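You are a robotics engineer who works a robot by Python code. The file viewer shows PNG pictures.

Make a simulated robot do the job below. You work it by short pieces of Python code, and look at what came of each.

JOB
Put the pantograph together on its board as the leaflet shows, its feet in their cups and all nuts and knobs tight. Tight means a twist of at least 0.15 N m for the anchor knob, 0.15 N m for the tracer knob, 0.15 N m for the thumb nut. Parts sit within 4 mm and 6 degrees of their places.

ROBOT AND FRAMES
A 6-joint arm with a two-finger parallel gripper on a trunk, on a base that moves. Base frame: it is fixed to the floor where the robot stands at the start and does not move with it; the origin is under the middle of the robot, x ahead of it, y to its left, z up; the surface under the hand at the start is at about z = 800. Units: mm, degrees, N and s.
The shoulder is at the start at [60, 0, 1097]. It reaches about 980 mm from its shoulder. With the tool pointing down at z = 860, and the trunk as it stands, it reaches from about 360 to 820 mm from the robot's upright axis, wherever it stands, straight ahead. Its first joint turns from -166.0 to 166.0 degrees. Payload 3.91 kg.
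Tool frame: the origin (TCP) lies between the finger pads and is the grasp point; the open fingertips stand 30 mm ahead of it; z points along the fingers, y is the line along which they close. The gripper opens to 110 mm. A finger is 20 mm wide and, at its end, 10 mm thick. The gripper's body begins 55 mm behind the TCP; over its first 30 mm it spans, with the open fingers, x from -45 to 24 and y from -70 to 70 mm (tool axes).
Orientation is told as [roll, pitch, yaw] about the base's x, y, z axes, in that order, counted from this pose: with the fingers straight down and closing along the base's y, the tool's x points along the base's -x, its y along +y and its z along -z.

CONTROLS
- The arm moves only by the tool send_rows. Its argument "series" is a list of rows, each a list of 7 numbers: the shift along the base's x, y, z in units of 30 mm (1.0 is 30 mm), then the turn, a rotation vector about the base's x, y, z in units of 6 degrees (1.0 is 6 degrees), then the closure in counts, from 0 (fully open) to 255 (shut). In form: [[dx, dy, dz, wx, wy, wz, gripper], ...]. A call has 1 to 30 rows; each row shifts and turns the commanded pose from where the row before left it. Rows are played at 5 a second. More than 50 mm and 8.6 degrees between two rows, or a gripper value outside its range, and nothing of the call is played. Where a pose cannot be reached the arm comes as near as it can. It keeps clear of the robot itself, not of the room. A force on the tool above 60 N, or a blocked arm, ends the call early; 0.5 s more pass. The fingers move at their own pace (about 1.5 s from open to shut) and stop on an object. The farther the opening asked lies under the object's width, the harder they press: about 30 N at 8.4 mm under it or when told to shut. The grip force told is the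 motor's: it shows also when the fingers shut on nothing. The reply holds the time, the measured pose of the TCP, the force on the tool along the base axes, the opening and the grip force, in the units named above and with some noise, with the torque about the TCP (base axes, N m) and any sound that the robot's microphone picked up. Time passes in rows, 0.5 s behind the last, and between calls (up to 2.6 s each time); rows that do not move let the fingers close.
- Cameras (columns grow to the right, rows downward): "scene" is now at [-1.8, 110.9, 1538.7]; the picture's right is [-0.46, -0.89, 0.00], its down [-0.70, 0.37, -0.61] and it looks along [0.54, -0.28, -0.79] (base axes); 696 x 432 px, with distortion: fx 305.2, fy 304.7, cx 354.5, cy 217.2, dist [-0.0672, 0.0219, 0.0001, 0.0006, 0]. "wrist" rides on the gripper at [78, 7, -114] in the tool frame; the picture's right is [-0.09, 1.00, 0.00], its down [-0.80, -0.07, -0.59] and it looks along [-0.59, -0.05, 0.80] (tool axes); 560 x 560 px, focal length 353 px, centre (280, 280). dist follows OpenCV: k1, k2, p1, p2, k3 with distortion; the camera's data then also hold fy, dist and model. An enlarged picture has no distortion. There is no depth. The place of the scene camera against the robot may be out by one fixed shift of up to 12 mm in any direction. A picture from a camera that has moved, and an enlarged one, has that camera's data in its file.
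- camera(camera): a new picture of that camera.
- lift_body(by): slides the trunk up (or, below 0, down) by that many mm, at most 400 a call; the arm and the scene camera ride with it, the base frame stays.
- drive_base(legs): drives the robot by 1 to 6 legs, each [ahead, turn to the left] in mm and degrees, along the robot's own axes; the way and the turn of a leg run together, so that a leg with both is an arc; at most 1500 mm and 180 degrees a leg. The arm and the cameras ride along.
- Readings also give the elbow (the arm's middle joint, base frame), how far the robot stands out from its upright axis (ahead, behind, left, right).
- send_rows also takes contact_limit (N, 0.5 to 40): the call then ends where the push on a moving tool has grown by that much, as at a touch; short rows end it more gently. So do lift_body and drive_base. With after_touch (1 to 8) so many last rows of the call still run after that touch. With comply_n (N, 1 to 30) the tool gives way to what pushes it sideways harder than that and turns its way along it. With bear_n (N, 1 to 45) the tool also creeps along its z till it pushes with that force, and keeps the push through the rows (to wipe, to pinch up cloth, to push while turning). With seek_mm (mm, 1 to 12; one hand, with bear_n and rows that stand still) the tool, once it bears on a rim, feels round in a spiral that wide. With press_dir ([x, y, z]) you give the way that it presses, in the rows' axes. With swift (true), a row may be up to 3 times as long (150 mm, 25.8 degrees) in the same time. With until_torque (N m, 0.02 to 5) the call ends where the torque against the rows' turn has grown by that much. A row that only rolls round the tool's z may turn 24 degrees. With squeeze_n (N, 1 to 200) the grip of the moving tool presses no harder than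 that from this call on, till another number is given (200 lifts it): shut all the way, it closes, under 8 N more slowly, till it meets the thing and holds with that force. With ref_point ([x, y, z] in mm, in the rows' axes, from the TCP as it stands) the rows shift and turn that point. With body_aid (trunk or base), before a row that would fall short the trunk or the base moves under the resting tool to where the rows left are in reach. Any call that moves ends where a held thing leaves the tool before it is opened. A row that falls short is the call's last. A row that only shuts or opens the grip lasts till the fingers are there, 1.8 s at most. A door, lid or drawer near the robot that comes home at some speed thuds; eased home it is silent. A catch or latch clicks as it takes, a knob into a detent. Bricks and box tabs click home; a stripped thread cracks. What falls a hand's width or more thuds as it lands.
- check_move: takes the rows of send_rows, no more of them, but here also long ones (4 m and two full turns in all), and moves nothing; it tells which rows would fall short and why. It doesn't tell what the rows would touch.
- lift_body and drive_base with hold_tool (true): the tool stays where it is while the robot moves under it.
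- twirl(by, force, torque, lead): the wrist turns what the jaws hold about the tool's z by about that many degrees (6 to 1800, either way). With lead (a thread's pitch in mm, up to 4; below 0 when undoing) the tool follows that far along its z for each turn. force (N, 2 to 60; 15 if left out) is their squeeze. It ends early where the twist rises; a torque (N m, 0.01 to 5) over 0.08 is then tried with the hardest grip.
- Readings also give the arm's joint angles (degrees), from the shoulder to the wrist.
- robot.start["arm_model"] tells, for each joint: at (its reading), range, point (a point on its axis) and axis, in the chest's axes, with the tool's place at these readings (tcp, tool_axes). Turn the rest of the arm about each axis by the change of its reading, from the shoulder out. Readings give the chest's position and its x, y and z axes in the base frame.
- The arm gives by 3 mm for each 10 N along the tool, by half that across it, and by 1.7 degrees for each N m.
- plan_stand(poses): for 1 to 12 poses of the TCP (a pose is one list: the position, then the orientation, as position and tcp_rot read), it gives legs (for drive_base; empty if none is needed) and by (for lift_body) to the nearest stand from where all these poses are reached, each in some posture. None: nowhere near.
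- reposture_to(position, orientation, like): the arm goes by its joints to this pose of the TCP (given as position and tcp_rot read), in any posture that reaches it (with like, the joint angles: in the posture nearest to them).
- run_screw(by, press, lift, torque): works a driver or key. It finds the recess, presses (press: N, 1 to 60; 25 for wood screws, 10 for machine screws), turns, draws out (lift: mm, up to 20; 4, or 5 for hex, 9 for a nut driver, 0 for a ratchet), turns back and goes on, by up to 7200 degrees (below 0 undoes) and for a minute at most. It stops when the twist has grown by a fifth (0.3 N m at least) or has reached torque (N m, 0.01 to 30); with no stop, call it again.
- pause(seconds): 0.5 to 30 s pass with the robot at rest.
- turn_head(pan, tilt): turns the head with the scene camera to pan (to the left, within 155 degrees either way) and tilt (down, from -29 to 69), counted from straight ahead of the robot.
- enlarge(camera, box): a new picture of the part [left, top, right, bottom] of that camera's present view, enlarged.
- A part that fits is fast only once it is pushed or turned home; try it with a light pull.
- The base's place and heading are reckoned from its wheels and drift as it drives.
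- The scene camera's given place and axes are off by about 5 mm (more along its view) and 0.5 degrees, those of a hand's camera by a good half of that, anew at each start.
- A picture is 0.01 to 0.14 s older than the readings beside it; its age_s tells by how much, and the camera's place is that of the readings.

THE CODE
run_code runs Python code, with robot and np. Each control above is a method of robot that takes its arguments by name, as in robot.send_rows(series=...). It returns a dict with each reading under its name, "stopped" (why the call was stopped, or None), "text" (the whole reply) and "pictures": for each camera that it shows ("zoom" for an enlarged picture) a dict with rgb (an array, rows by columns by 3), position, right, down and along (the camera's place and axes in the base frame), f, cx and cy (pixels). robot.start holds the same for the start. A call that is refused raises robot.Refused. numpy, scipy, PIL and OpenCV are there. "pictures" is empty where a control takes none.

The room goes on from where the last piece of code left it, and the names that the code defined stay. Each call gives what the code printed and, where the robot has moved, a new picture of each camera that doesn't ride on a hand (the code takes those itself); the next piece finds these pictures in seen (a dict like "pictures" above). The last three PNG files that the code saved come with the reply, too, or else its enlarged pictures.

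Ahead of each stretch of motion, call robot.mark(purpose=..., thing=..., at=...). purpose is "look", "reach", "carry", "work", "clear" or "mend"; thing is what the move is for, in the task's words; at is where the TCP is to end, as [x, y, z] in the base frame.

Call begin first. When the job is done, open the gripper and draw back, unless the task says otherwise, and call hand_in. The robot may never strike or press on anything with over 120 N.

Request:
begin()

```text
The code runs in /workdir/runs/start0.
clock: 0.0
position: [448.9, 205.3, 1060.4]
tcp_rot: [0.0, -0.1, 0.0]
wrist_force: [0.2, -0.3, -0.3]
moment: [0.0, 0.01, 0.03]
width: 109.7
grasp_force: 0.1
joint angles: [-27.8, 14.1, 0.0, 116.3, 0.0, 49.6, 27.8]
elbow: [182.2, 60.9, 1476.0]
trunk travel left (down, up): [-522.0, 88.0]
robot x, y, heading: [2.7, 1.0, -0.1]
stands out: [508.0, 260.0, 276.0, 263.0]
chest position: [-0.2, 0.0, 1097.6]
chest axes: [[1.0, 0.0, -0.0001], [0.0, 1.0, 0.0], [0.0001, 0.0, 1.0]]
head pan, tilt: [-27.7, 52.4]
at 0 s; pictures: scene
```

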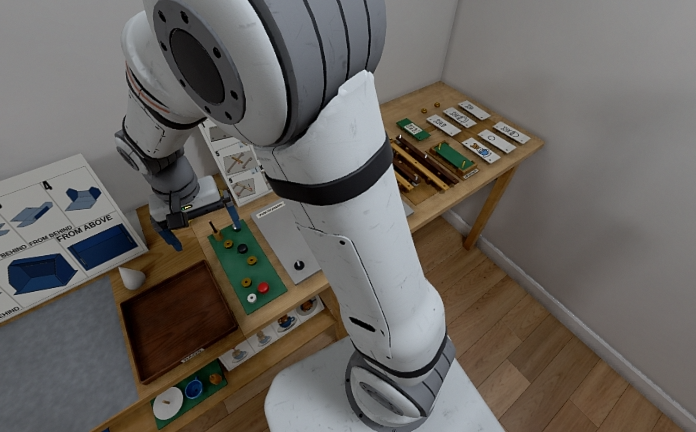

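```python
from PIL import Image
import json
print({k:v for k,v in robot.start.items() if k not in('pictures','text')})
def save(p,name): Image.fromarray(p['rgb']).save(name)
r=robot.camera(camera='wrist'); w=r['pictures']['wrist']; save(w,'w0.png'); print({k:v for k,v in w.items() if k!='rgb'})
r=robot.enlarge(camera='scene',box=[170,100,350,330]); save(r['pictures']['zoom'],'z0.png')
r=robot.enlarge(camera='scene',box=[370,80,560,230]); save(r['pictures']['zoom'],'z1.png'); print({k:v for k,v in r['pictures']['zoom'].items() if k!='rgb'})
```

```text
{'stopped': None, 'clock': 0.0, 'position': [448.9, 205.3, 1060.4], 'tcp_rot': [0.0, -0.1, 0.0], 'wrist_force': [0.2, -0.3, -0.3], 'moment': [0.0, 0.01, 0.03], 'width': 109.7, 'grasp_force': 0.1, 'joint angles': [-27.8, 14.1, 0.0, 116.3, 0.0, 49.6, 27.8], 'elbow': [182.2, 60.9, 1476.0], 'trunk travel left (down, up)': [-522.0, 88.0], 'robot x, y, heading': [2.7, 1.0, -0.1], 'stands out': [508.0, 260.0, 276.0, 263.0], 'chest position': [-0.2, 0.0, 1097.6], 'chest axes': [[1.0, 0.0, -0.0001], [0.0, 1.0, 0.0], [0.0001, 0.0, 1.0]], 'head pan, tilt': [-27.7, 52.4], 'arm_model': {'at': [-27.83, 14.15, 0.0, 116.26, 0.0, 49.6, 27.83], 'range': [[-164.0, 164.0], [-84.0, 118.0], [0.0, 0.0], [2.0, 147.0], [-164.0, 164.0], [-115.0, 115.0], [-172.0, 172.0]], 'point': [[59.9, 0.0, -159.8], [59.9, -0.1, 0.2], [85.8, 13.6, 116.5], [178.7, 62.7, 378.8], [280.1, 116.2, 330.8], [449.6, 205.7, 167.8], [449.6, 205.7, 97.8]], 'axis': [[0.0001, 0.0, -1.0], [-0.4669, 0.8843, 0.0], [0.0, 0.0, 0.0], [-0.4669, 0.8843, 0.0], [0.6734, 0.3555, -0.6482], [-0.4669, 0.8843, 0.0], [0.0, 0.0, -1.0]], 'slides': [False, False, False, False, False, False, False], 'tcp': [449.6, 205.7, -37.2], 'tool_axes': [[-1.0, -0.0001, 0.0], [-0.0001, 1.0, 0.0], [0.0, 0.0,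 -1.0]]}}
{'position': array([ 370.7,  213.8, 1173.1]), 'right': array([ 8.820e-02,  9.961e-01, -7.000e-04]), 'down': array([ 0.801 , -0.0705,  0.5945]), 'along': array([ 0.5921, -0.0531, -0.8041]), 'f': 353.3, 'cx': 280.0, 'cy': 280.0, 'age_s': 0.038}
{'position': array([  -1.8,  110.9, 1538.7]), 'right': array([-4.649e-01, -8.854e-01,  1.000e-04]), 'down': array([-0.7014,  0.3682, -0.6103]), 'along': array([ 0.5403, -0.2838, -0.7922]), 'f': 851.0, 'cx': 29.3, 'cy': 397.4, 'age_s': 0.038}
at 0 s; pictures: w0.png, z0.png, z1.png
```

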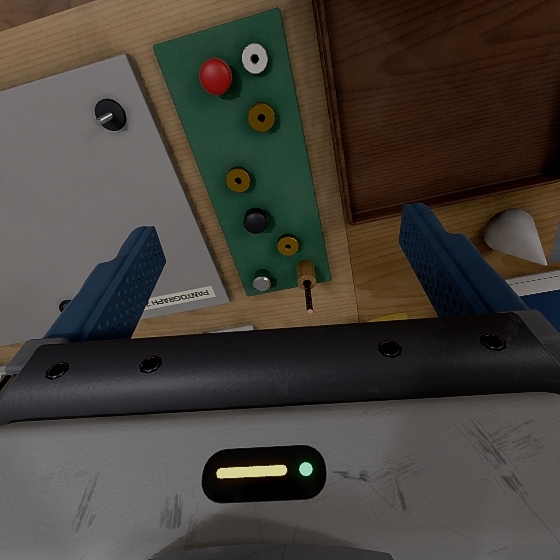

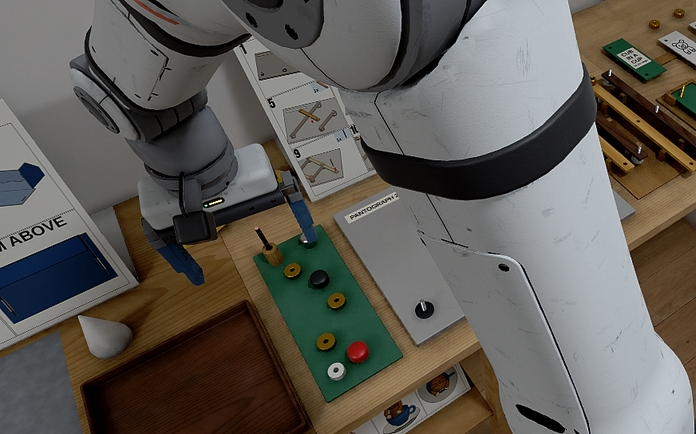

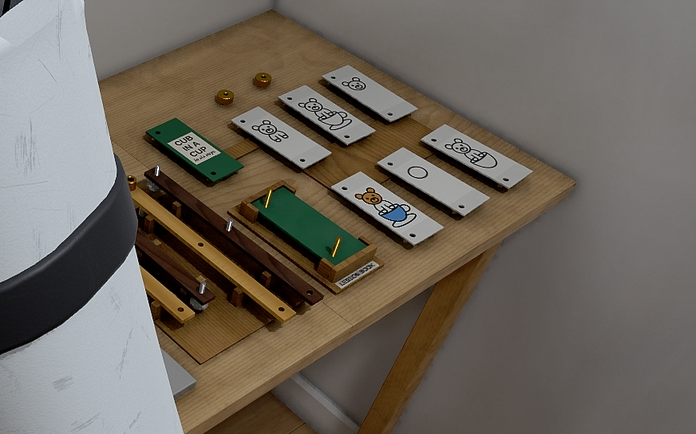

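```python
import cv2
def ray(p,u,v):
    if 'dist' in p and p.get('dist') is not None:
        K=np.array([[p['f'],0,p['cx']],[0,p.get('fy',p['f']),p['cy']],[0,0,1]])
        x,y=cv2.undistortPoints(np.array([[[u,v]]],float),K,np.array(p['dist'],float))[0,0]
    else:
        x=(u-p['cx'])/p['f']; y=(v-p['cy'])/p['f']
    d=np.array(p['along'])+x*np.array(p['right'])+y*np.array(p['down'])
    return np.array(p['position'],float),d/np.linalg.norm(d)
def onz(p,u,v,z):
    o,d=ray(p,u,v); return o+d*(z-o[2])/d[2]
def proj(p,X):
    d=np.array(X,float)-p['position']; x=d@p['right']/(d@p['along']); y=d@p['down']/(d@p['along'])
    if 'dist' in p and p.get('dist') is not None:
        k1,k2,p1,p2,k3=p['dist']; r2=x*x+y*y; s=1+k1*r2+k2*r2*r2+k3*r2**3
        x,y=x*s+2*p1*x*y+p2*(r2+2*x*x), y*s+p1*(r2+2*y*y)+2*p2*x*y
    return np.array([p['cx']+p['f']*x,p['cy']+p.get('fy',p['f'])*y])
np.set_printoptions(precision=1,suppress=True,linewidth=150)
s0=robot.camera(camera='scene')['pictures']['scene']; w0=w
print({k:v for k,v in s0.items() if k!='rgb'})
for n,uv in dict(red=(264,288),white=(252,298),anchor=(299,266),boardFL=(295,286),boardBL=(252,214),leafBL=(240,207),boardFR=(413,211),bar=(446,190),barfar=(398,135),corner=(545,141)).items():
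    print(n,onz(s0,*uv,805))
for n,uv in dict(red=(215,76),white=(254,58),anchor=(111,115),boardFL=(126,55),boardBL=(228,302),pencil=(306,275)).items():
    print(n,onz(w0,*uv,810))
r=robot.enlarge(camera='scene',box=[190,110,300,210]); save(r['pictures']['zoom'],'z0.png')
r=robot.enlarge(camera='wrist',box=[140,0,340,200]); save(r['pictures']['zoom'],'z1.png'); w0a=r['pictures']['zoom']
r=robot.enlarge(camera='wrist',box=[180,150,360,330]); save(r['pictures']['zoom'],'z2.png'); w0b=r['pictures']['zoom']
```

```text
{'position': array([  -1.8,  110.9, 1538.7]), 'right': array([-0.5, -0.9,  0. ]), 'down': array([-0.7,  0.4, -0.6]), 'along': array([ 0.5, -0.3, -0.8]), 'f': 305.2, 'cx': 354.5, 'cy': 217.2, 'fy': 304.7, 'dist': array([-0.1,  0. ,  0. ,  0. ,  0. ]), 'model': 'radial', 'age_s': 0.038}
red [402.1 164.  805. ]
white [389.7 200.  805. ]
anchor [420.5  59.1 805. ]
boardFL [370.4  90.1 805. ]
boardBL [656.6 122.2 805. ]
leafBL [702.  148.2 805. ]
boardFR [ 436.  -323.2  805. ]
bar [ 459.  -470.1  805. ]
barfar [ 775.8 -487.1  805. ]
corner [ 486.2 -981.2  805. ]
red [406.6 151.9 810. ]
white [396.1 188.5 810. ]
anchor [429.7  47.  810. ]
boardFL [384.1  77.9 810. ]
boardBL [668.5 117.2 810. ]
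pencil [633.1 223.3 810. ]
at 0 s; pictures: z0.png, z1.png, z2.png
```

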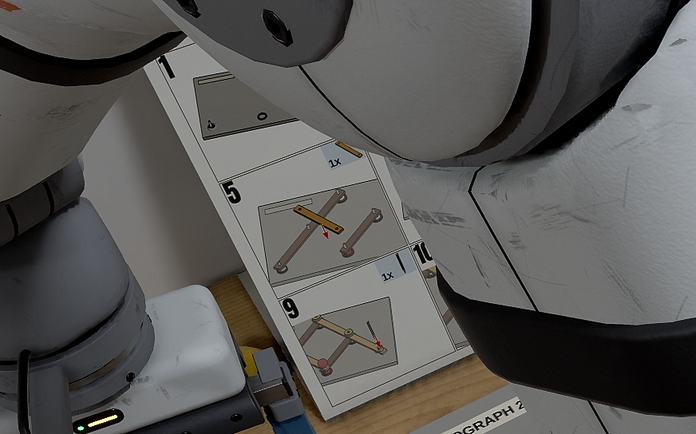

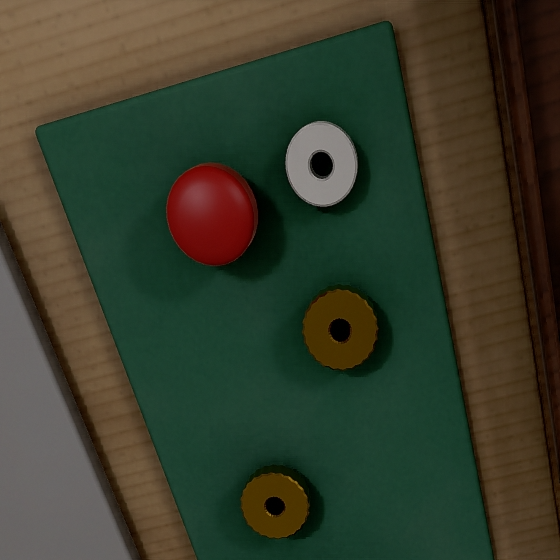

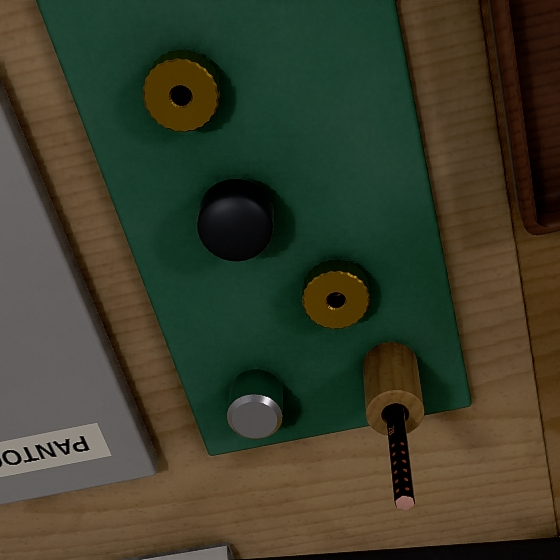

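```python
from scipy.spatial.transform import Rotation as Rot
np.set_printoptions(precision=2,suppress=True,linewidth=150)
S={'r':robot.start,'g':0.0}
def cnt(wd): return float(np.clip(255*(1-wd/110.0),0,255))
def upd(r,show=True):
    S['r']=r
    if show: print('t',r['clock'],'pos',r['position'],'rot',r['tcp_rot'],'F',r['wrist_force'],'M',r['moment'],'w',r['width'],'gf',r['grasp_force'],'j',r['joint angles'],'stop',r['stopped'], {k:v for k,v in r.items() if k not in robot.start and k!='pictures'})
    return r
def pos(): return np.array(S['r']['position'],float)
def rot(): return Rot.from_euler('xyz',S['r']['tcp_rot'],degrees=True)
def E(r,p,y): return Rot.from_euler('xyz',[r,p,y],degrees=True)
def path_rows(pts,R1=None,wd=None,v=40,wv=7.5,blend=30,rfrac=(0,1),rv=None,gfrac=0):
    # smooth path from the present pose through pts (corners rounded)
    P=[pos()]+[np.array(p,float) for p in pts]
    Q=[P[0]]
    for i in range(1,len(P)-1):
        a,b,c=P[i-1],P[i],P[i+1]
        la,lc=np.linalg.norm(a-b),np.linalg.norm(c-b)
        d=min(blend,la/2,lc/2)
        if d<0.5: Q.append(b); continue
        a2=b+(a-b)*d/la; c2=b+(c-b)*d/lc
        for t in np.linspace(0,1,9): Q.append((1-t)**2*a2+2*t*(1-t)*b+t*t*c2)
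    Q.append(P[-1]); Q=np.array(Q)
    s=np.r_[0,np.cumsum(np.linalg.norm(np.diff(Q,axis=0),axis=1))]+np.arange(len(Q))*1e-9
    if rv is None: rv=np.zeros(3) if R1 is None else (R1*rot().inv()).as_rotvec(degrees=True)
    ang=np.linalg.norm(rv)/(rfrac[1]-rfrac[0])
    n=1
    while True:
        wts=np.minimum(1,np.minimum(np.arange(n)+0.8,np.arange(n)[::-1]+0.6)/2.0); wts/=wts.sum()
        if wts.max()*s[-1]<=v and wts.max()*ang<=wv: break
        n+=1
    u=np.r_[0,np.cumsum(wts)]
    X=np.stack([np.interp(u*s[-1],s,Q[:,k]) for k in range(3)],1)
    ur=np.clip((u-rfrac[0])/(rfrac[1]-rfrac[0]),0,1)
    g=S['g'] if wd is None else cnt(wd)
    return [[*((X[i+1]-X[i])/30),*(rv*(ur[i+1]-ur[i])/6),(g if u[i+1]>=gfrac else S['g'])] for i in range(n)]
def play(rows,show=True,**kw):
    rows=[[float(x) for x in r] for r in rows]
    for i in range(0,len(rows),30):
        r=robot.send_rows(series=rows[i:i+30],**kw); S['g']=rows[i:i+30][-1][6]
        upd(r,show)
        if r['stopped']: break
    return r
def go(pts,R1=None,wd=None,v=40,wv=7.5,blend=30,rfrac=(0,1),rv=None,gfrac=0,**kw):
    return play(path_rows(pts,R1,wd,v,wv,blend,rfrac,rv,gfrac),**kw)
def cam(c,name=None):
    p=robot.camera(camera=c)['pictures'][c]
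    if name: save(p,name)
    return p
def zoom(c,box,name=None):
    p=robot.enlarge(camera=c,box=[int(round(b)) for b in box])['pictures']['zoom']
    if name: save(p,name)
    return p
# close pictures of the small parts from the start pose, kept for later
Z0={}
for n,(u,v) in dict(red=(215,76),white=(254,58),nutA=(261,117),nutB=(238,180),black=(256,220),nutC=(288,245),steel=(262,281),pencil=(307,287),anchor=(110,116)).items():
    Z0[n]=zoom('wrist',[u-46,v-46,u+46,v+46])
robot.mark(purpose='reach',thing='pantograph bars',at=[520,-420,1060])
go([[475,-130,1060]],E(0,0,0))
w1=cam('wrist','w1.png')
```

```text
t 2.7 pos [477.4, -128.9, 1059.5] rot [0.1, -0.1, 0.0] F [0.0, 0.7, -0.2] M [-0.05, 0.0, 0.01] w 109.7 gf 0.2 j [17.4, 13.5, 0.0, 117.1, 0.1, 49.4, -17.5] stop None {"joints allow a turn about the tool's z of": [190.0, -150.0]}
at 3 s; pictures: scene, w1.png
```

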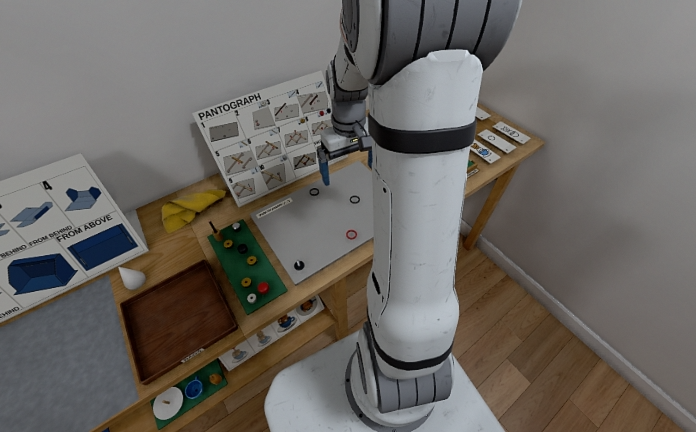

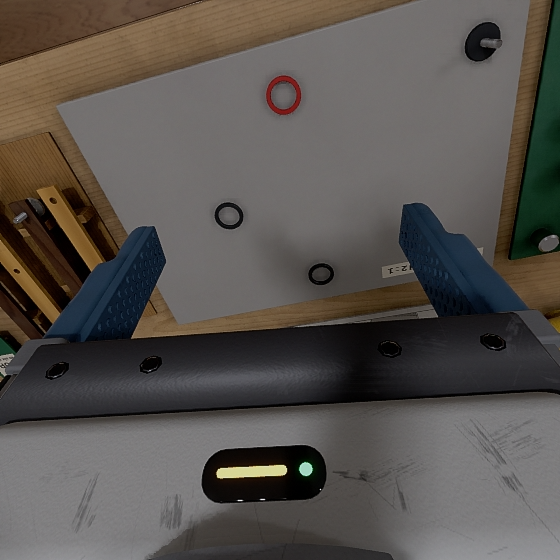

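```python
Z1={}
for n,(u,v) in dict(redcup=(283,95),cupB=(229,215),cupC=(321,273),anchor=(484,47),bars=(47,225)).items():
    Z1[n]=zoom('wrist',[u-46,v-46,u+46,v+46])
s1=cam('scene')
S1={}
for n,(u,v) in dict(redcup=(351,234),cupB=(354,199),cupC=(314,191),anchor=(299,265),mat1=(255,285),mat2=(232,243)).items():
    S1[n]=zoom('scene',[u-40,v-25,u+40,v+25])
zoom('scene',[185,65,355,210],'z0.png')
zoom('scene',[195,95,290,155],'z1.png')
zoom('scene',[215,130,310,205],'z2.png')
```

```text
at 3 s; pictures: z0.png, z1.png, z2.png
```

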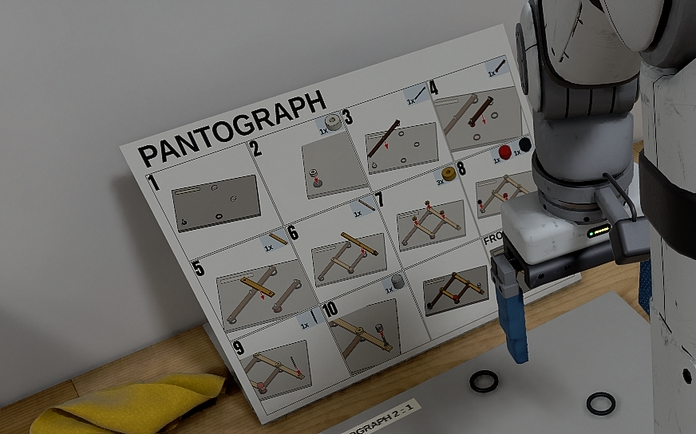

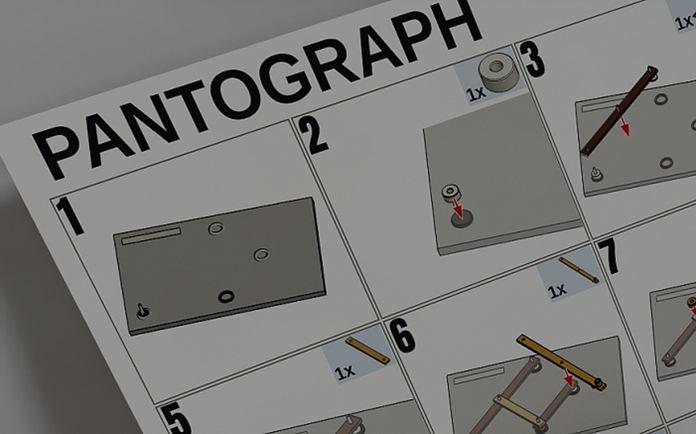

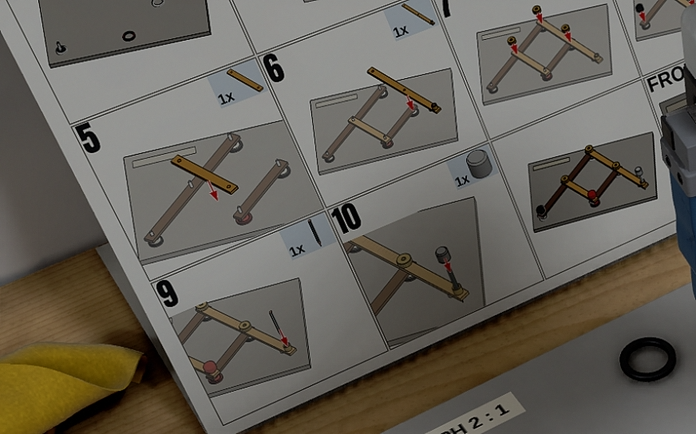

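```python
def up(p,box,k,gain=1.5):
    im=p['rgb'][box[1]:box[3],box[0]:box[2]]
    im=cv2.resize(im,None,fx=k,fy=k,interpolation=cv2.INTER_CUBIC)
    return np.clip(im.astype(float)*gain,0,255).astype(np.uint8)
def bright(im,g=1.5): return np.clip(im.astype(float)*g,0,255).astype(np.uint8)
cs={2:(263,113),3:(286,106),4:(311,99),5:(238,159),6:(269,146),7:(296,135),8:(319,124),9:(245,185),10:(275,174),11:(304,160)}
ims={}
for k,(u,v) in cs.items():
    ims[k]=bright(zoom('scene',[u-29,v-18,u+29,v+18])['rgb'],1.6)[:,90:610]
Image.fromarray(np.vstack([np.hstack([ims[2],ims[3]]),np.hstack([ims[4],ims[5]])])).save('z0.png')
Image.fromarray(np.vstack([np.hstack([ims[6],ims[7]]),np.hstack([ims[8],ims[9]])])).save('z1.png')
Image.fromarray(np.hstack([ims[10],ims[11]])).save('z2.png')
```

```text
at 3 s; pictures: z0.png, z1.png, z2.png
```

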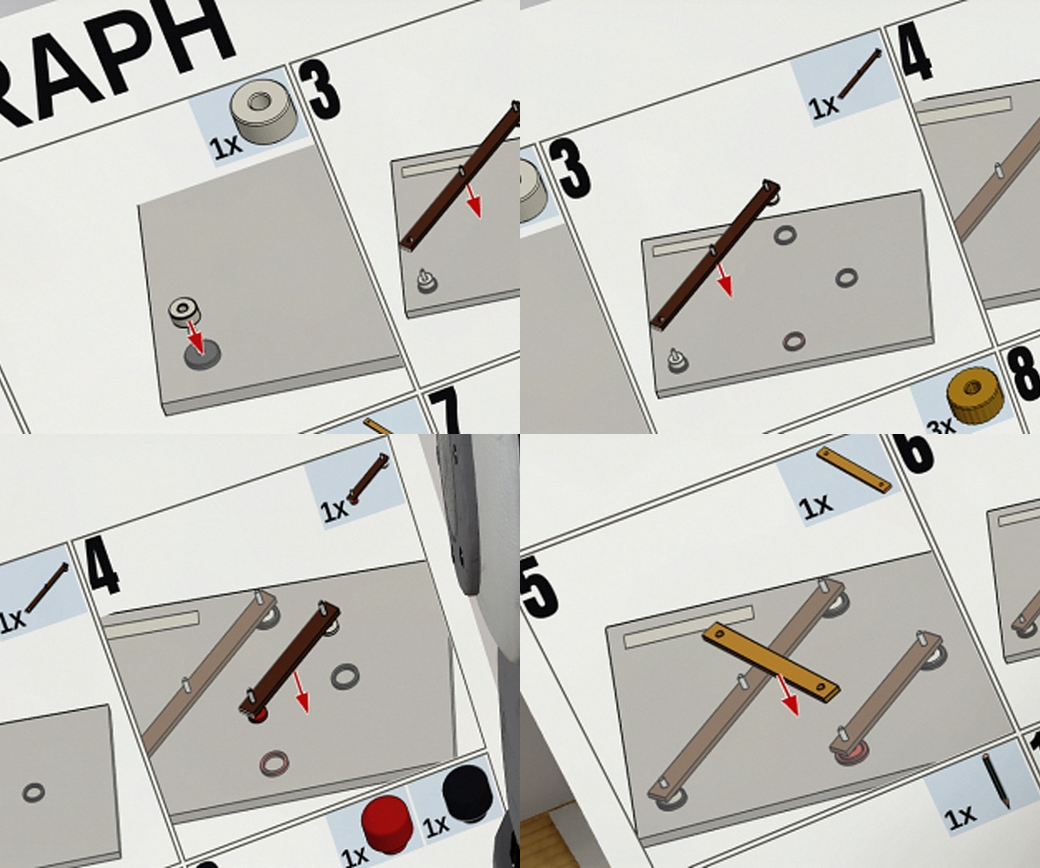

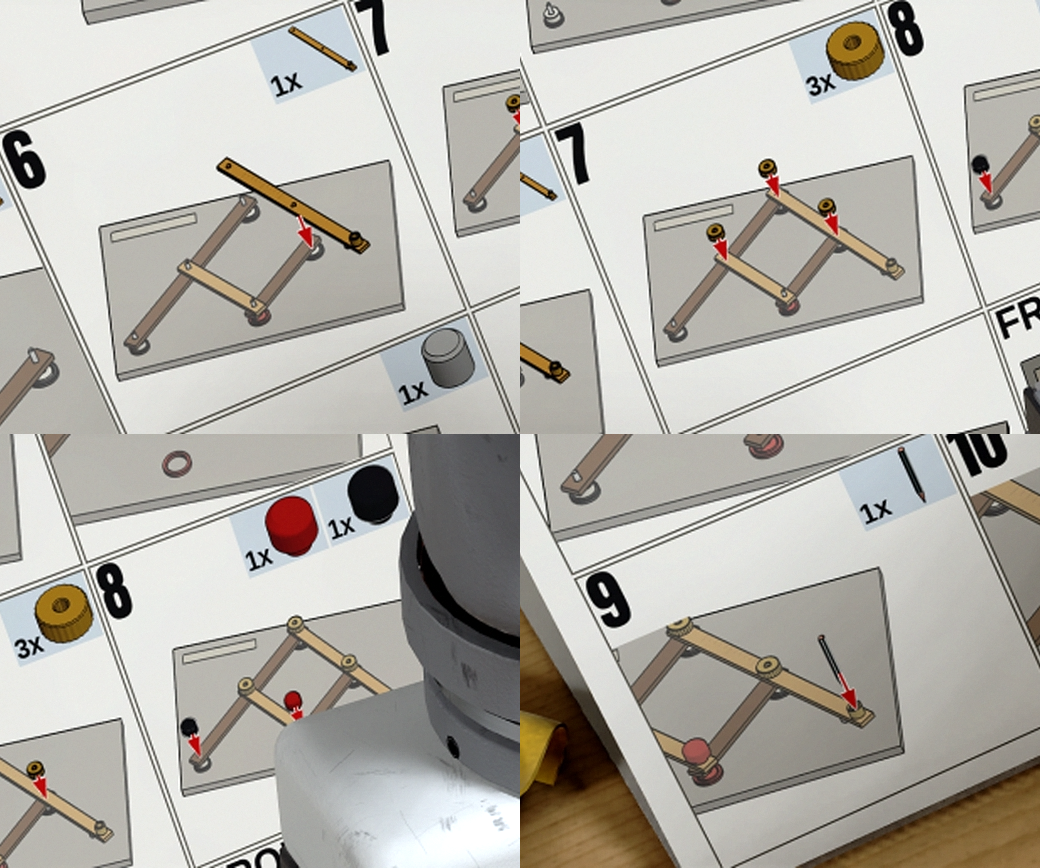

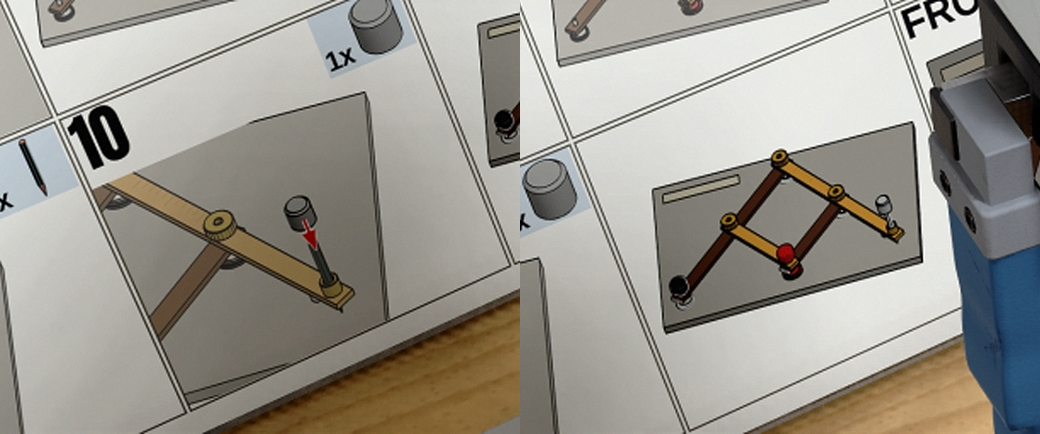

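```python
def sheet(ps,name,ncol=2,g=1.5):
    ims=[bright(p['rgb'] if isinstance(p,dict) else p,g) for p in ps]
    h=max(i.shape[0] for i in ims); w=max(i.shape[1] for i in ims)
    ims=[np.pad(i,((0,h-i.shape[0]),(0,w-i.shape[1]),(0,0))) for i in ims]
    while len(ims)%ncol: ims.append(np.zeros_like(ims[0]))
    Image.fromarray(np.vstack([np.hstack(ims[i:i+ncol]) for i in range(0,len(ims),ncol)])).save(name)
Z1['steel']=zoom('wrist',[468,197,560,289])
sheet([Z0['anchor'],Z1['anchor'],Z0['white'],Z1['redcup']],'z0.png')
sheet([Z0['steel'],Z1['steel'],Z0['pencil'],Z1['bars']],'z1.png')
sheet([S1['anchor'],S1['mat1'],S1['mat2'],S1['redcup']],'z2.png')
print(repr(w1['position']),w1['right'].tolist(),w1['down'].tolist(),w1['along'].tolist()); print({k:v for k,v in Z1['anchor'].items() if k!='rgb'})
print(robot.camera(camera='wrist').keys())
```

```text
array([ 397.7, -122.8, 1173.5]) [0.0867, 0.9963, 0.0012] [0.8011, -0.0704, 0.5944] [0.5922, -0.0505, -0.8041]
{'position': array([ 397.7, -122.8, 1173.5]), 'right': array([0.09, 1.  , 0.  ]), 'down': array([ 0.8 , -0.07,  0.59]), 'along': array([ 0.59, -0.05, -0.8 ]), 'f': 2150.3, 'cx': -961.7, 'cy': 1698.3, 'age_s': 0.038}
dict_keys(['stopped', 'text', 'taken', 'pictures'])
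at 3 s; pictures: z0.png, z1.png, z2.png
```

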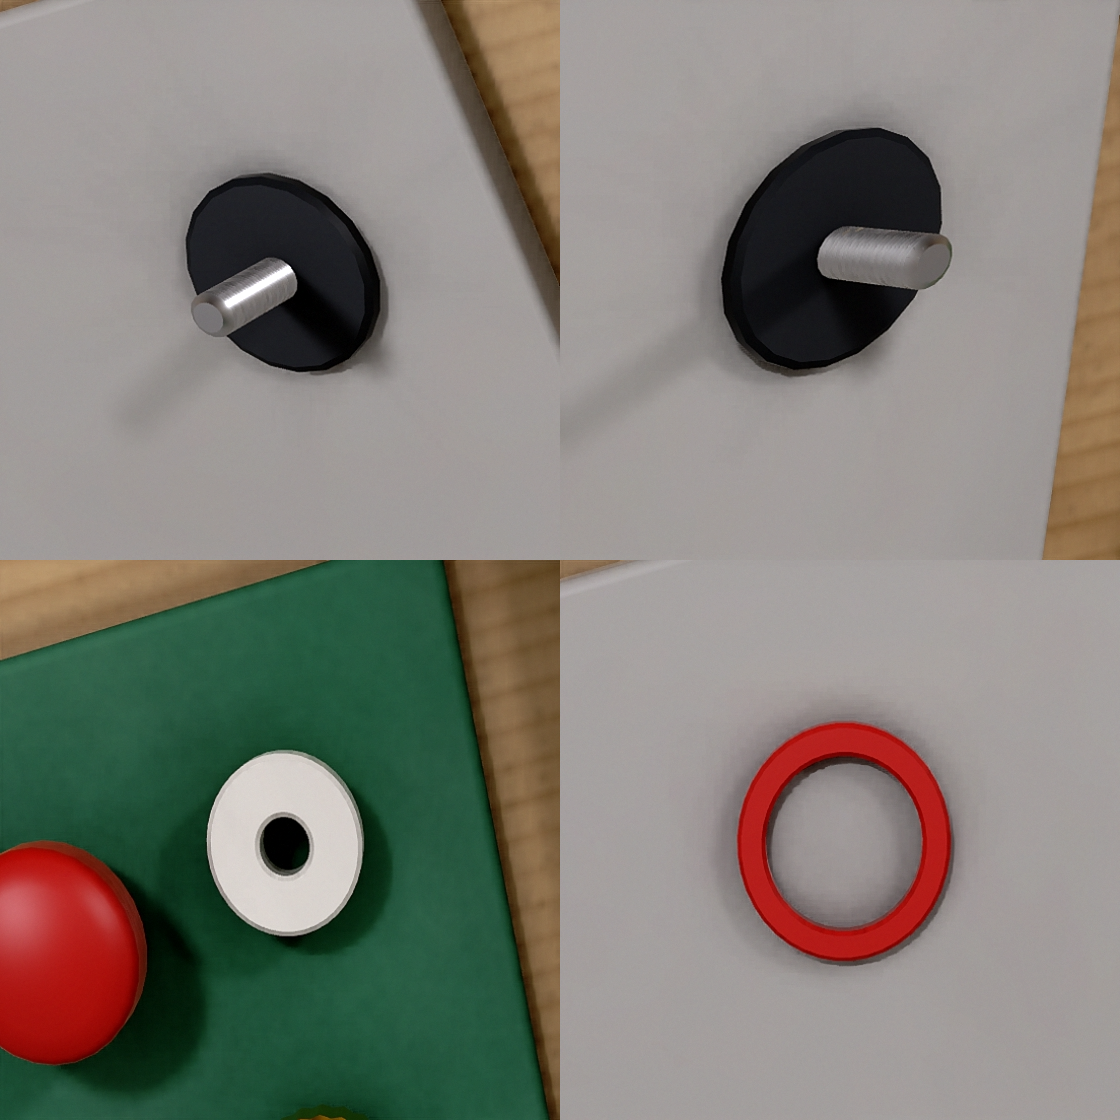

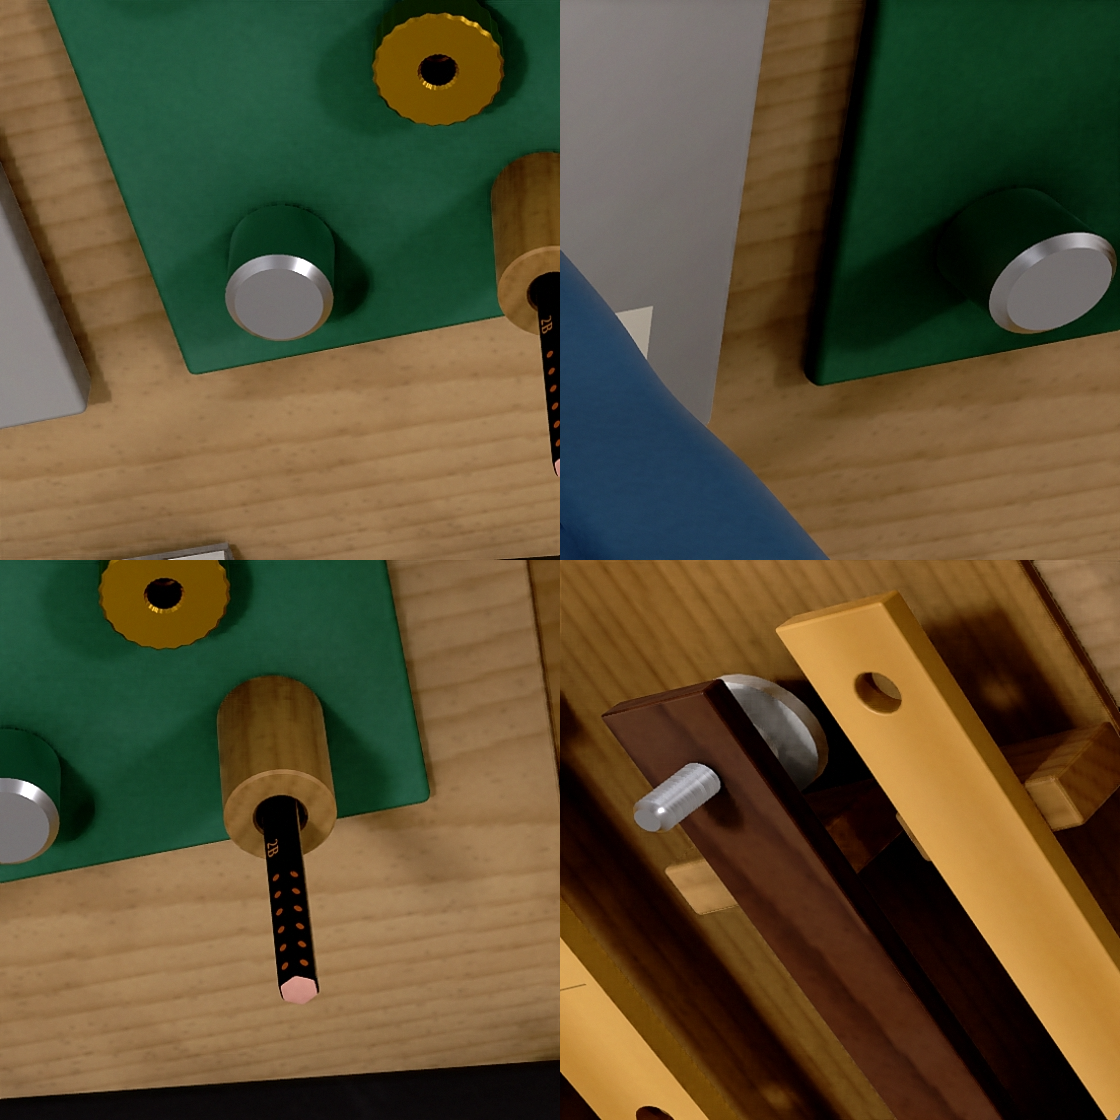

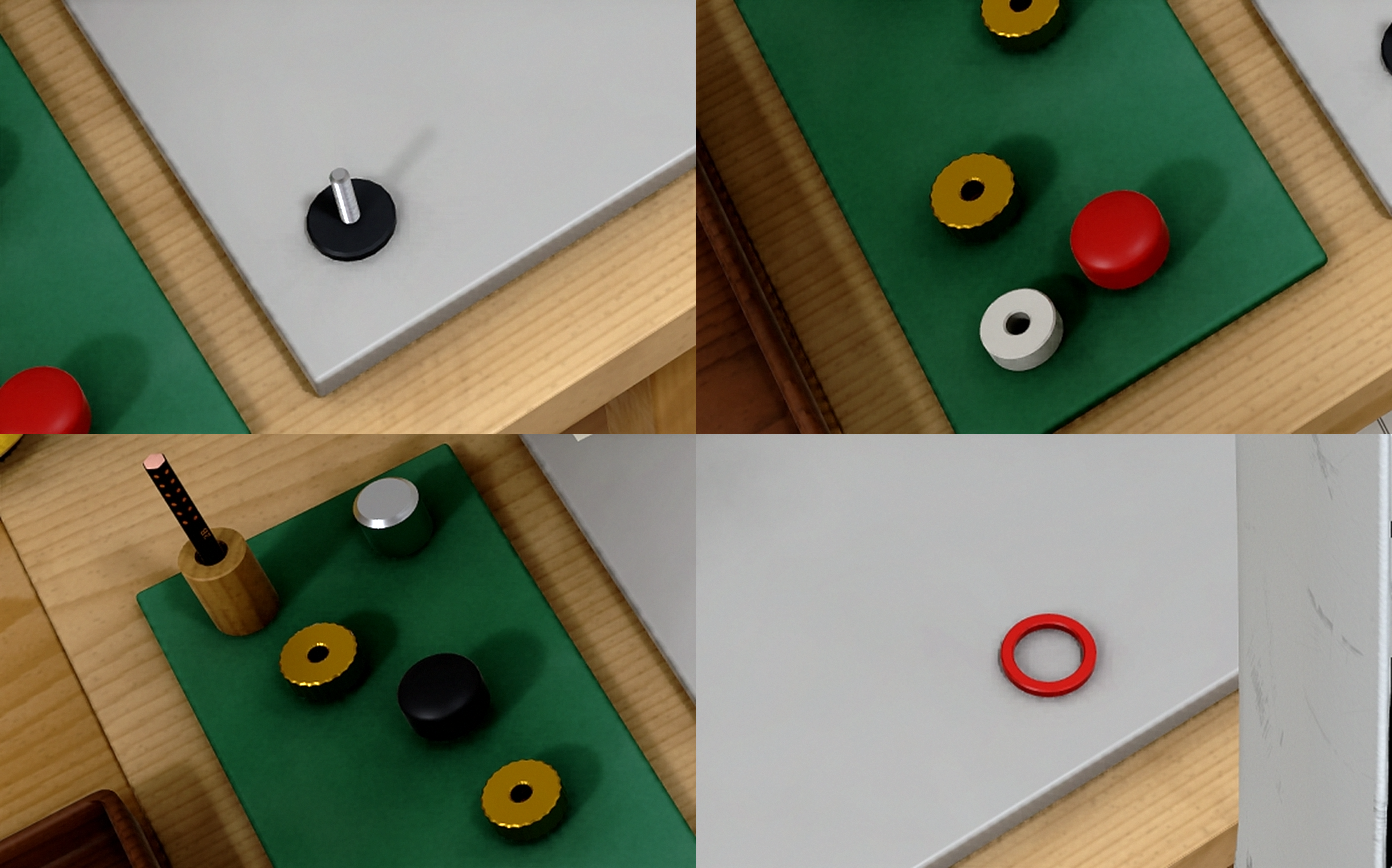

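```python
def tri(obs):
    A=np.zeros((3,3));b=np.zeros(3);L=[]
    for p,u,v in obs:
        o,d=ray(p,u,v); M=np.eye(3)-np.outer(d,d); A+=M; b+=M@o; L.append((o,M))
    X=np.linalg.solve(A,b)
    return X,np.array([np.linalg.norm(M@(X-o)) for o,M in L])
print('post top',tri([(Z0['anchor'],208,318),(Z1['anchor'],373,265)]))
print('post base',tri([(Z0['anchor'],276,277),(Z1['anchor'],279,250)]))
print('steel top',tri([(Z0['steel'],279,301),(Z1['steel'],497,287)]))
print('mat corner',tri([(Z0['steel'],189,374),(Z1['steel'],258,386)]))
print('post top+scene',tri([(Z0['anchor'],208,318),(Z1['anchor'],373,265),(S1['anchor'],339,175)]))
print('post scene',onz(S1['anchor'],339,175,843), onz(S1['mat2'],386,65,825))
print('white',tri([(Z0['white'],285,284),(S1['mat1'],321,323)]))
print('nutA',tri([(w0a,340,330),(S1['mat1'],276,189)]))
print('nutC',tri([(Z0['steel'],438,71),(S1['mat2'],318,219)]))
print('pencil',tri([(Z0['pencil'],299,430),(S1['mat2'],154,27)]))
print('holder',tri([(Z0['pencil'],280,256),(S1['mat2'],211,118)]))
print('stud short',onz(Z1['bars'],88,259,845))
for z in (815,):
    print([onz(Z0['white'],*uv,z) for uv in [(207,284),(363,284),(285,190),(285,377),(260,285),(310,285)]])
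print([onz(Z1['redcup'],*uv,815) for uv in [(178,282),(390,282),(205,282),(363,282)]])
```

```text
post top (array([429.1 ,  47.75, 840.84]), array([0.33, 0.33]))
post base (array([428.74,  47.58, 814.94]), array([0.46, 0.46]))
steel top (array([631.89, 167.7 , 824.07]), array([0.55, 0.55]))
mat corner (array([664.44, 143.07, 805.2 ]), array([0.48, 0.48]))
post top+scene (array([427.48,  51.65, 834.29]), array([6.9 , 1.99, 8.16]))
post scene [415.93  58.62 843.  ] [619.61 176.13 825.  ]
white (array([394.5 , 194.8 , 804.19]), array([6.54, 6.54]))
nutA (array([442.36, 194.84, 807.53]), array([6.49, 6.49]))
nutC (array([579.28, 208.6 , 817.76]), array([6.68, 6.68]))
pencil (array([580.28, 223.22, 931.02]), array([5.28, 5.28]))
holder (array([604.42, 226.04, 856.28]), array([6.2, 6.2]))
stud short [ 541.24 -408.24  845.  ]
[array([395.27, 178.47, 815.  ]), array([397.22, 200.47, 815.  ]), array([385.27, 190.91, 815.  ]), array([407.6 , 187.98, 815.  ]), array([396.05, 185.93, 815.  ]), array([396.68, 192.98, 815.  ])]
[array([ 452.38, -139.67,  815.  ]), array([ 455.13, -108.09,  815.  ]), array([ 452.73, -135.65,  815.  ]), array([ 454.78, -112.11,  815.  ])]
at 3 s; pictures: none, as the robot has not moved
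```

```python
for i in range(2):
    r=robot.pause(seconds=0.5); upd(r); p=cam('wrist'); print(p['position'],p['right'].tolist(),p['along'].tolist(), r['chest position'],r['robot x, y, heading'])
print(r['text'])
F0a=zoom('wrist',[100,200,192,292]); F0b=zoom('wrist',[375,185,467,277])
za=zoom('wrist',[484-46,1,484+46,93])
sheet([F0a,F0b,za,Z1['anchor']],'z0.png',g=1.8)
for X in [(10,-55,30),(-10,-55,30),(10,55,30),(-10,55,30),(0,0,30),(0,0,0)]:
    print(X,proj(p,pos()+rot().apply(np.array(X)*[-1,1,-1])))
```

```text
t 3.2 pos [477.4, -129.1, 1059.4] rot [0.0, -0.1, 0.0] F [0.0, -0.6, 0.6] M [-0.02, 0.01, 0.01] w 109.7 gf 0.1 j [17.4, 13.5, 0.0, 117.1, 0.0, 49.4, -17.4] stop None {'mean force': [-0.01, 0.21, 0.09]}
[ 397.7 -122.9 1173.4] [0.0869, 0.9962, -0.0001] [0.5924, -0.0517, -0.804] [-0.2, -0.1, 1097.6] [2.7, 1.0, -0.1]
t 3.7 pos [477.4, -129.0, 1059.4] rot [0.0, -0.1, 0.0] F [0.4, 0.0, 1.0] M [-0.02, 0.01, -0.01] w 109.7 gf 0.1 j [17.4, 13.5, 0.0, 117.1, 0.0, 49.3, -17.4] stop None {'mean force': [0.34, -0.19, -0.18]}
[ 397.7 -122.8 1173.4] [0.087, 0.9962, 0.0] [0.5924, -0.0517, -0.804] [-0.2, -0.1, 1097.6] [2.7, 1.0, -0.1]
clock: 3.7
position: [477.4, -129.0, 1059.4]
tcp_rot: [0.0, -0.1, 0.0]
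wrist_force: [0.4, 0.0, 1.0]
mean force: [0.34, -0.19, -0.18]
moment: [-0.02, 0.01, -0.01]
width: 109.7
grasp_force: 0.1
joint angles: [17.4, 13.5, 0.0, 117.1, 0.0, 49.3, -17.4]
elbow: [182.5, -38.9, 1474.5]
trunk travel left (down, up): [-522.0, 88.0]
robot x, y, heading: [2.7, 1.0, -0.1]
stands out: [531.0, 260.0, 263.0, 263.0]
chest position: [-0.2, -0.1, 1097.6]
chest axes: [[1.0, 0.0, -0.0001], [0.0, 1.0, 0.0], [0.0001, 0.0, 1.0]]
head pan, tilt: [-27.7, 52.4]
(10, -55, 30) [158.98 223.79]
(-10, -55, 30) [170.87 260.59]
(10, 55, 30) [404.97 204.15]
(-10, 55, 30) [399.79 243.6 ]
(0, 0, 30) [281.65 233.88]
(0, 0, 0) [281.92 271.06]
at 4 s; pictures: scene, z0.png
```

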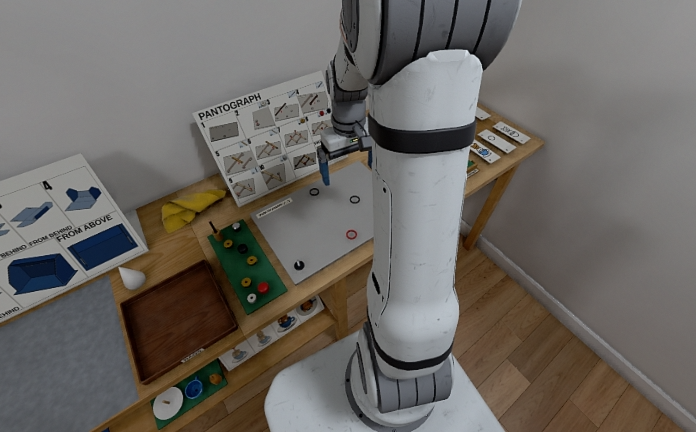

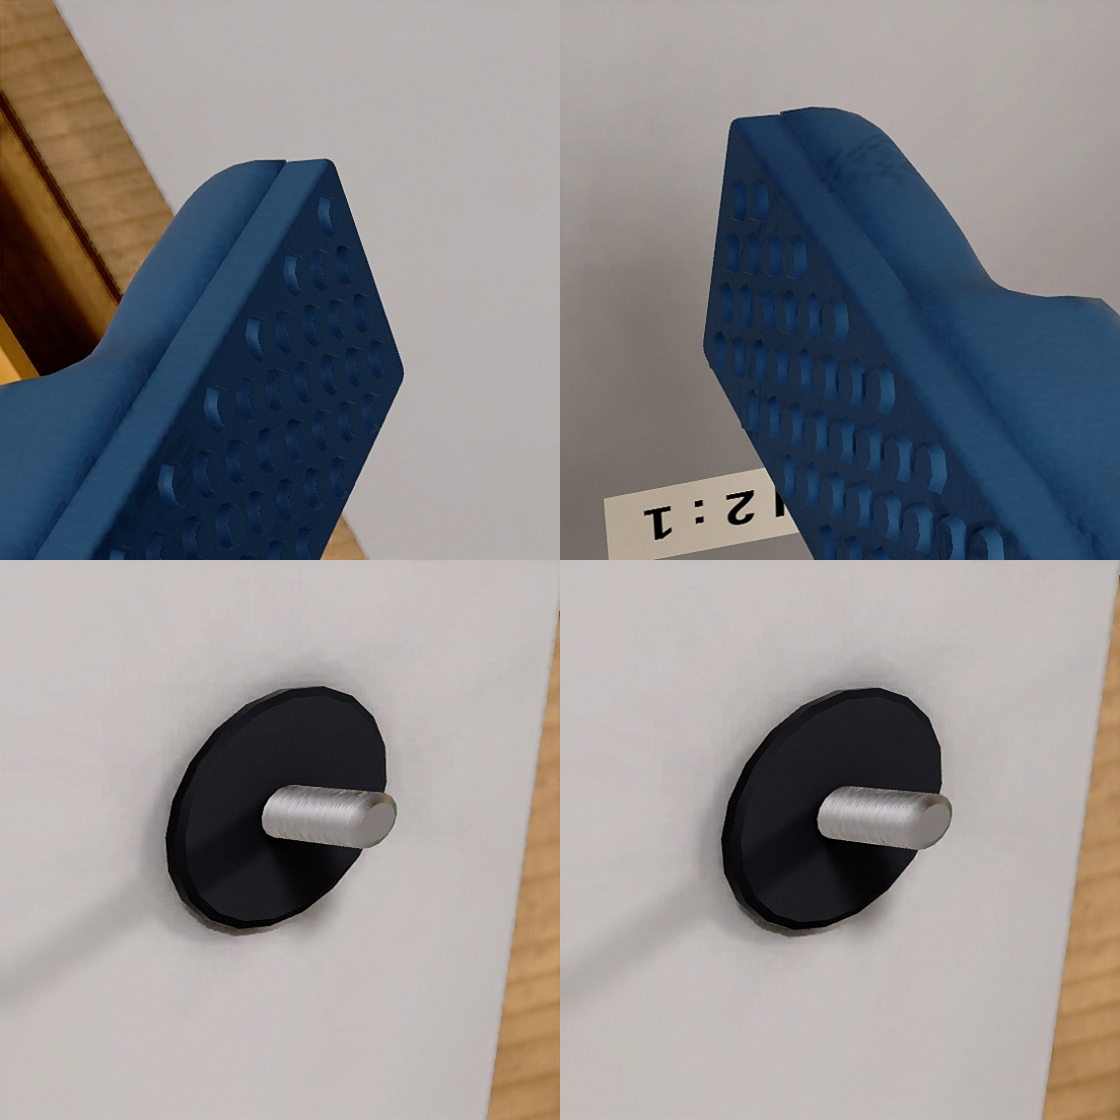

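```python
D=np.diag([-1.,1,-1])
_t=np.radians(36.4);_a=np.radians(5)
Mr=np.array([[-np.sin(_a),np.cos(_a),0],[-np.cos(_t)*np.cos(_a),-np.cos(_t)*np.sin(_a),-np.sin(_t)],[-np.sin(_t)*np.cos(_a),-np.sin(_t)*np.sin(_a),np.cos(_t)]]).T
Mp=np.array([78.0,6.8,-114.0])
def camR(p):
    U,_,Vt=np.linalg.svd(np.stack([p['right'],p['down'],p['along']],1)); return U@Vt
def toolpose(p):
    R=camR(p)@Mr.T; return p['position']-R@Mp,R
def tag(p): p['tcp']=pos(); p['rot']=np.array(S['r']['tcp_rot']); p['j']=np.array(S['r']['joint angles']); return p
def cam(c,name=None):
    p=tag(robot.camera(camera=c)['pictures'][c])
    if name: Image.fromarray(bright(p['rgb'],1.4)).save(name)
    return p
def zoom(c,box,name=None):
    p=tag(robot.enlarge(camera=c,box=[int(round(b)) for b in box])['pictures']['zoom'])
    if name: Image.fromarray(bright(p['rgb'],1.4)).save(name)
    return p
for p in list(Z1.values())+[w1,F0a,F0b,za]: tag(p)
for p in list(Z0.values())+[w0,w0a,w0b]: p['tcp']=np.array(robot.start['position']); p['rot']=np.array(robot.start['tcp_rot']); p['j']=np.array(robot.start['joint angles'])
def zat(X,h=46,c='wrist',name=None):
    p=cam(c); u,v=proj(p,X); H,W=p['rgb'].shape[:2]; hv=h*H/W
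    u=np.clip(u,h,W-h); v=np.clip(v,hv,H-hv)
    return zoom(c,[u-h,v-hv,u+h,v+hv],name)
def where():
    p=cam('wrist'); t,R=toolpose(p); print('cam-tool',t,Rot.from_matrix(R@D).as_euler('xyz',degrees=True),'read',pos(),S['r']['tcp_rot']); return t
robot.mark(purpose='reach',thing='white spacer',at=[396,189,836])
go([[410,130,960],[396.3,189.4,885]],E(0,0,-40),wd=36,blend=60)
where()
w2=cam('wrist','w1.png')
Z2=dict(white=zat([396.3,189.4,814]),anchor=zat([429,47.7,828]),nutA=zat([447,190,814]),red=zat([406,154,820]))
sheet(Z2.values(),'z0.png')
```

```text
t 6.5 pos [393.4, 188.5, 883.2] rot [-0.1, 0.3, -39.8] F [-0.1, 0.0, -0.7] M [-0.01, 0.02, 0.01] w 35.7 gf 0.1 j [-29.3, 29.3, 0.0, 131.9, 0.6, 19.0, 68.5] stop None {"joints allow a turn about the tool's z of": [100.0, -240.0]}
cam-tool [394.88 188.89 884.84] [ -0.13   0.2  -39.82] read [393.4 188.5 883.2] [-0.1, 0.3, -39.8]
at 7 s; pictures: scene, w1.png, z0.png
```

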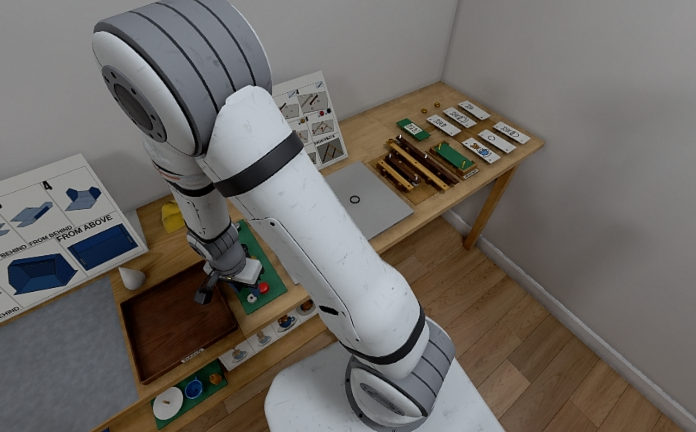

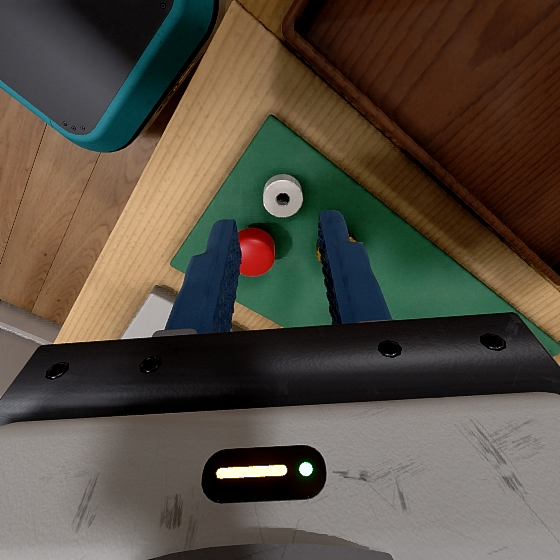

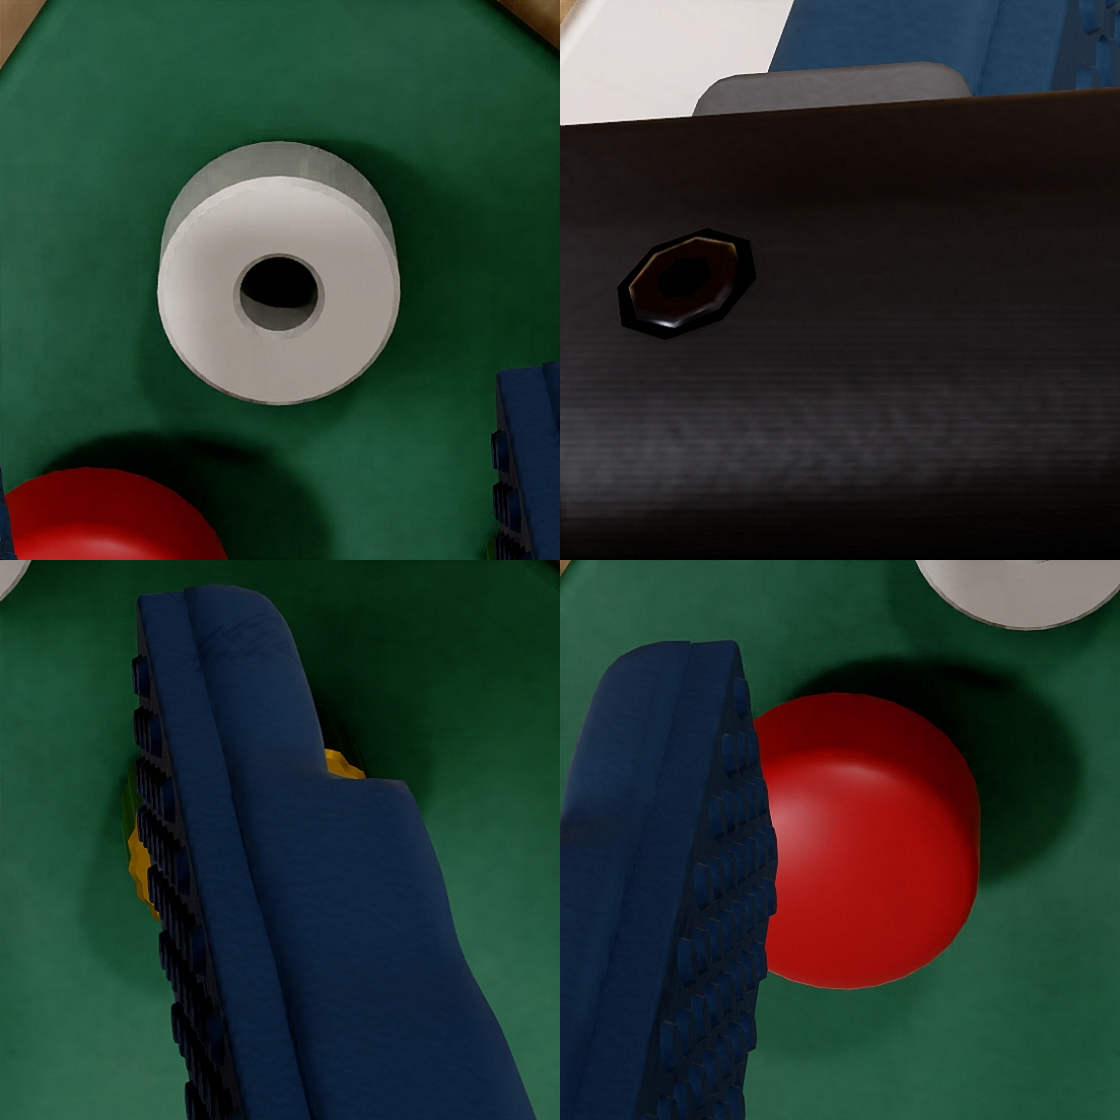

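```python
Z2['mc1']=zoom('wrist',[170-46,264-46,170+46,264+46]); Z2['mc2']=zoom('wrist',[272-46,114-46,272+46,114+46])
sheet([Z2['mc1'],Z2['mc2'],up(w0a,[0,90,80,170],7,1),up(w0a,[350,0,430,80],7,1)],'z0.png')
S2=dict(bars=zoom('scene',[355,130,475,205],'z1.png'),near=zoom('scene',[395,165,453,201]),far=zoom('scene',[365,135,423,171]))
sheet([S2['near'],S2['far'],zoom('scene',[298,133,356,169]),zoom('scene',[290,108,348,144])],'z2.png',g=1.7)
```

```text
at 7 s; pictures: z0.png, z1.png, z2.png
```

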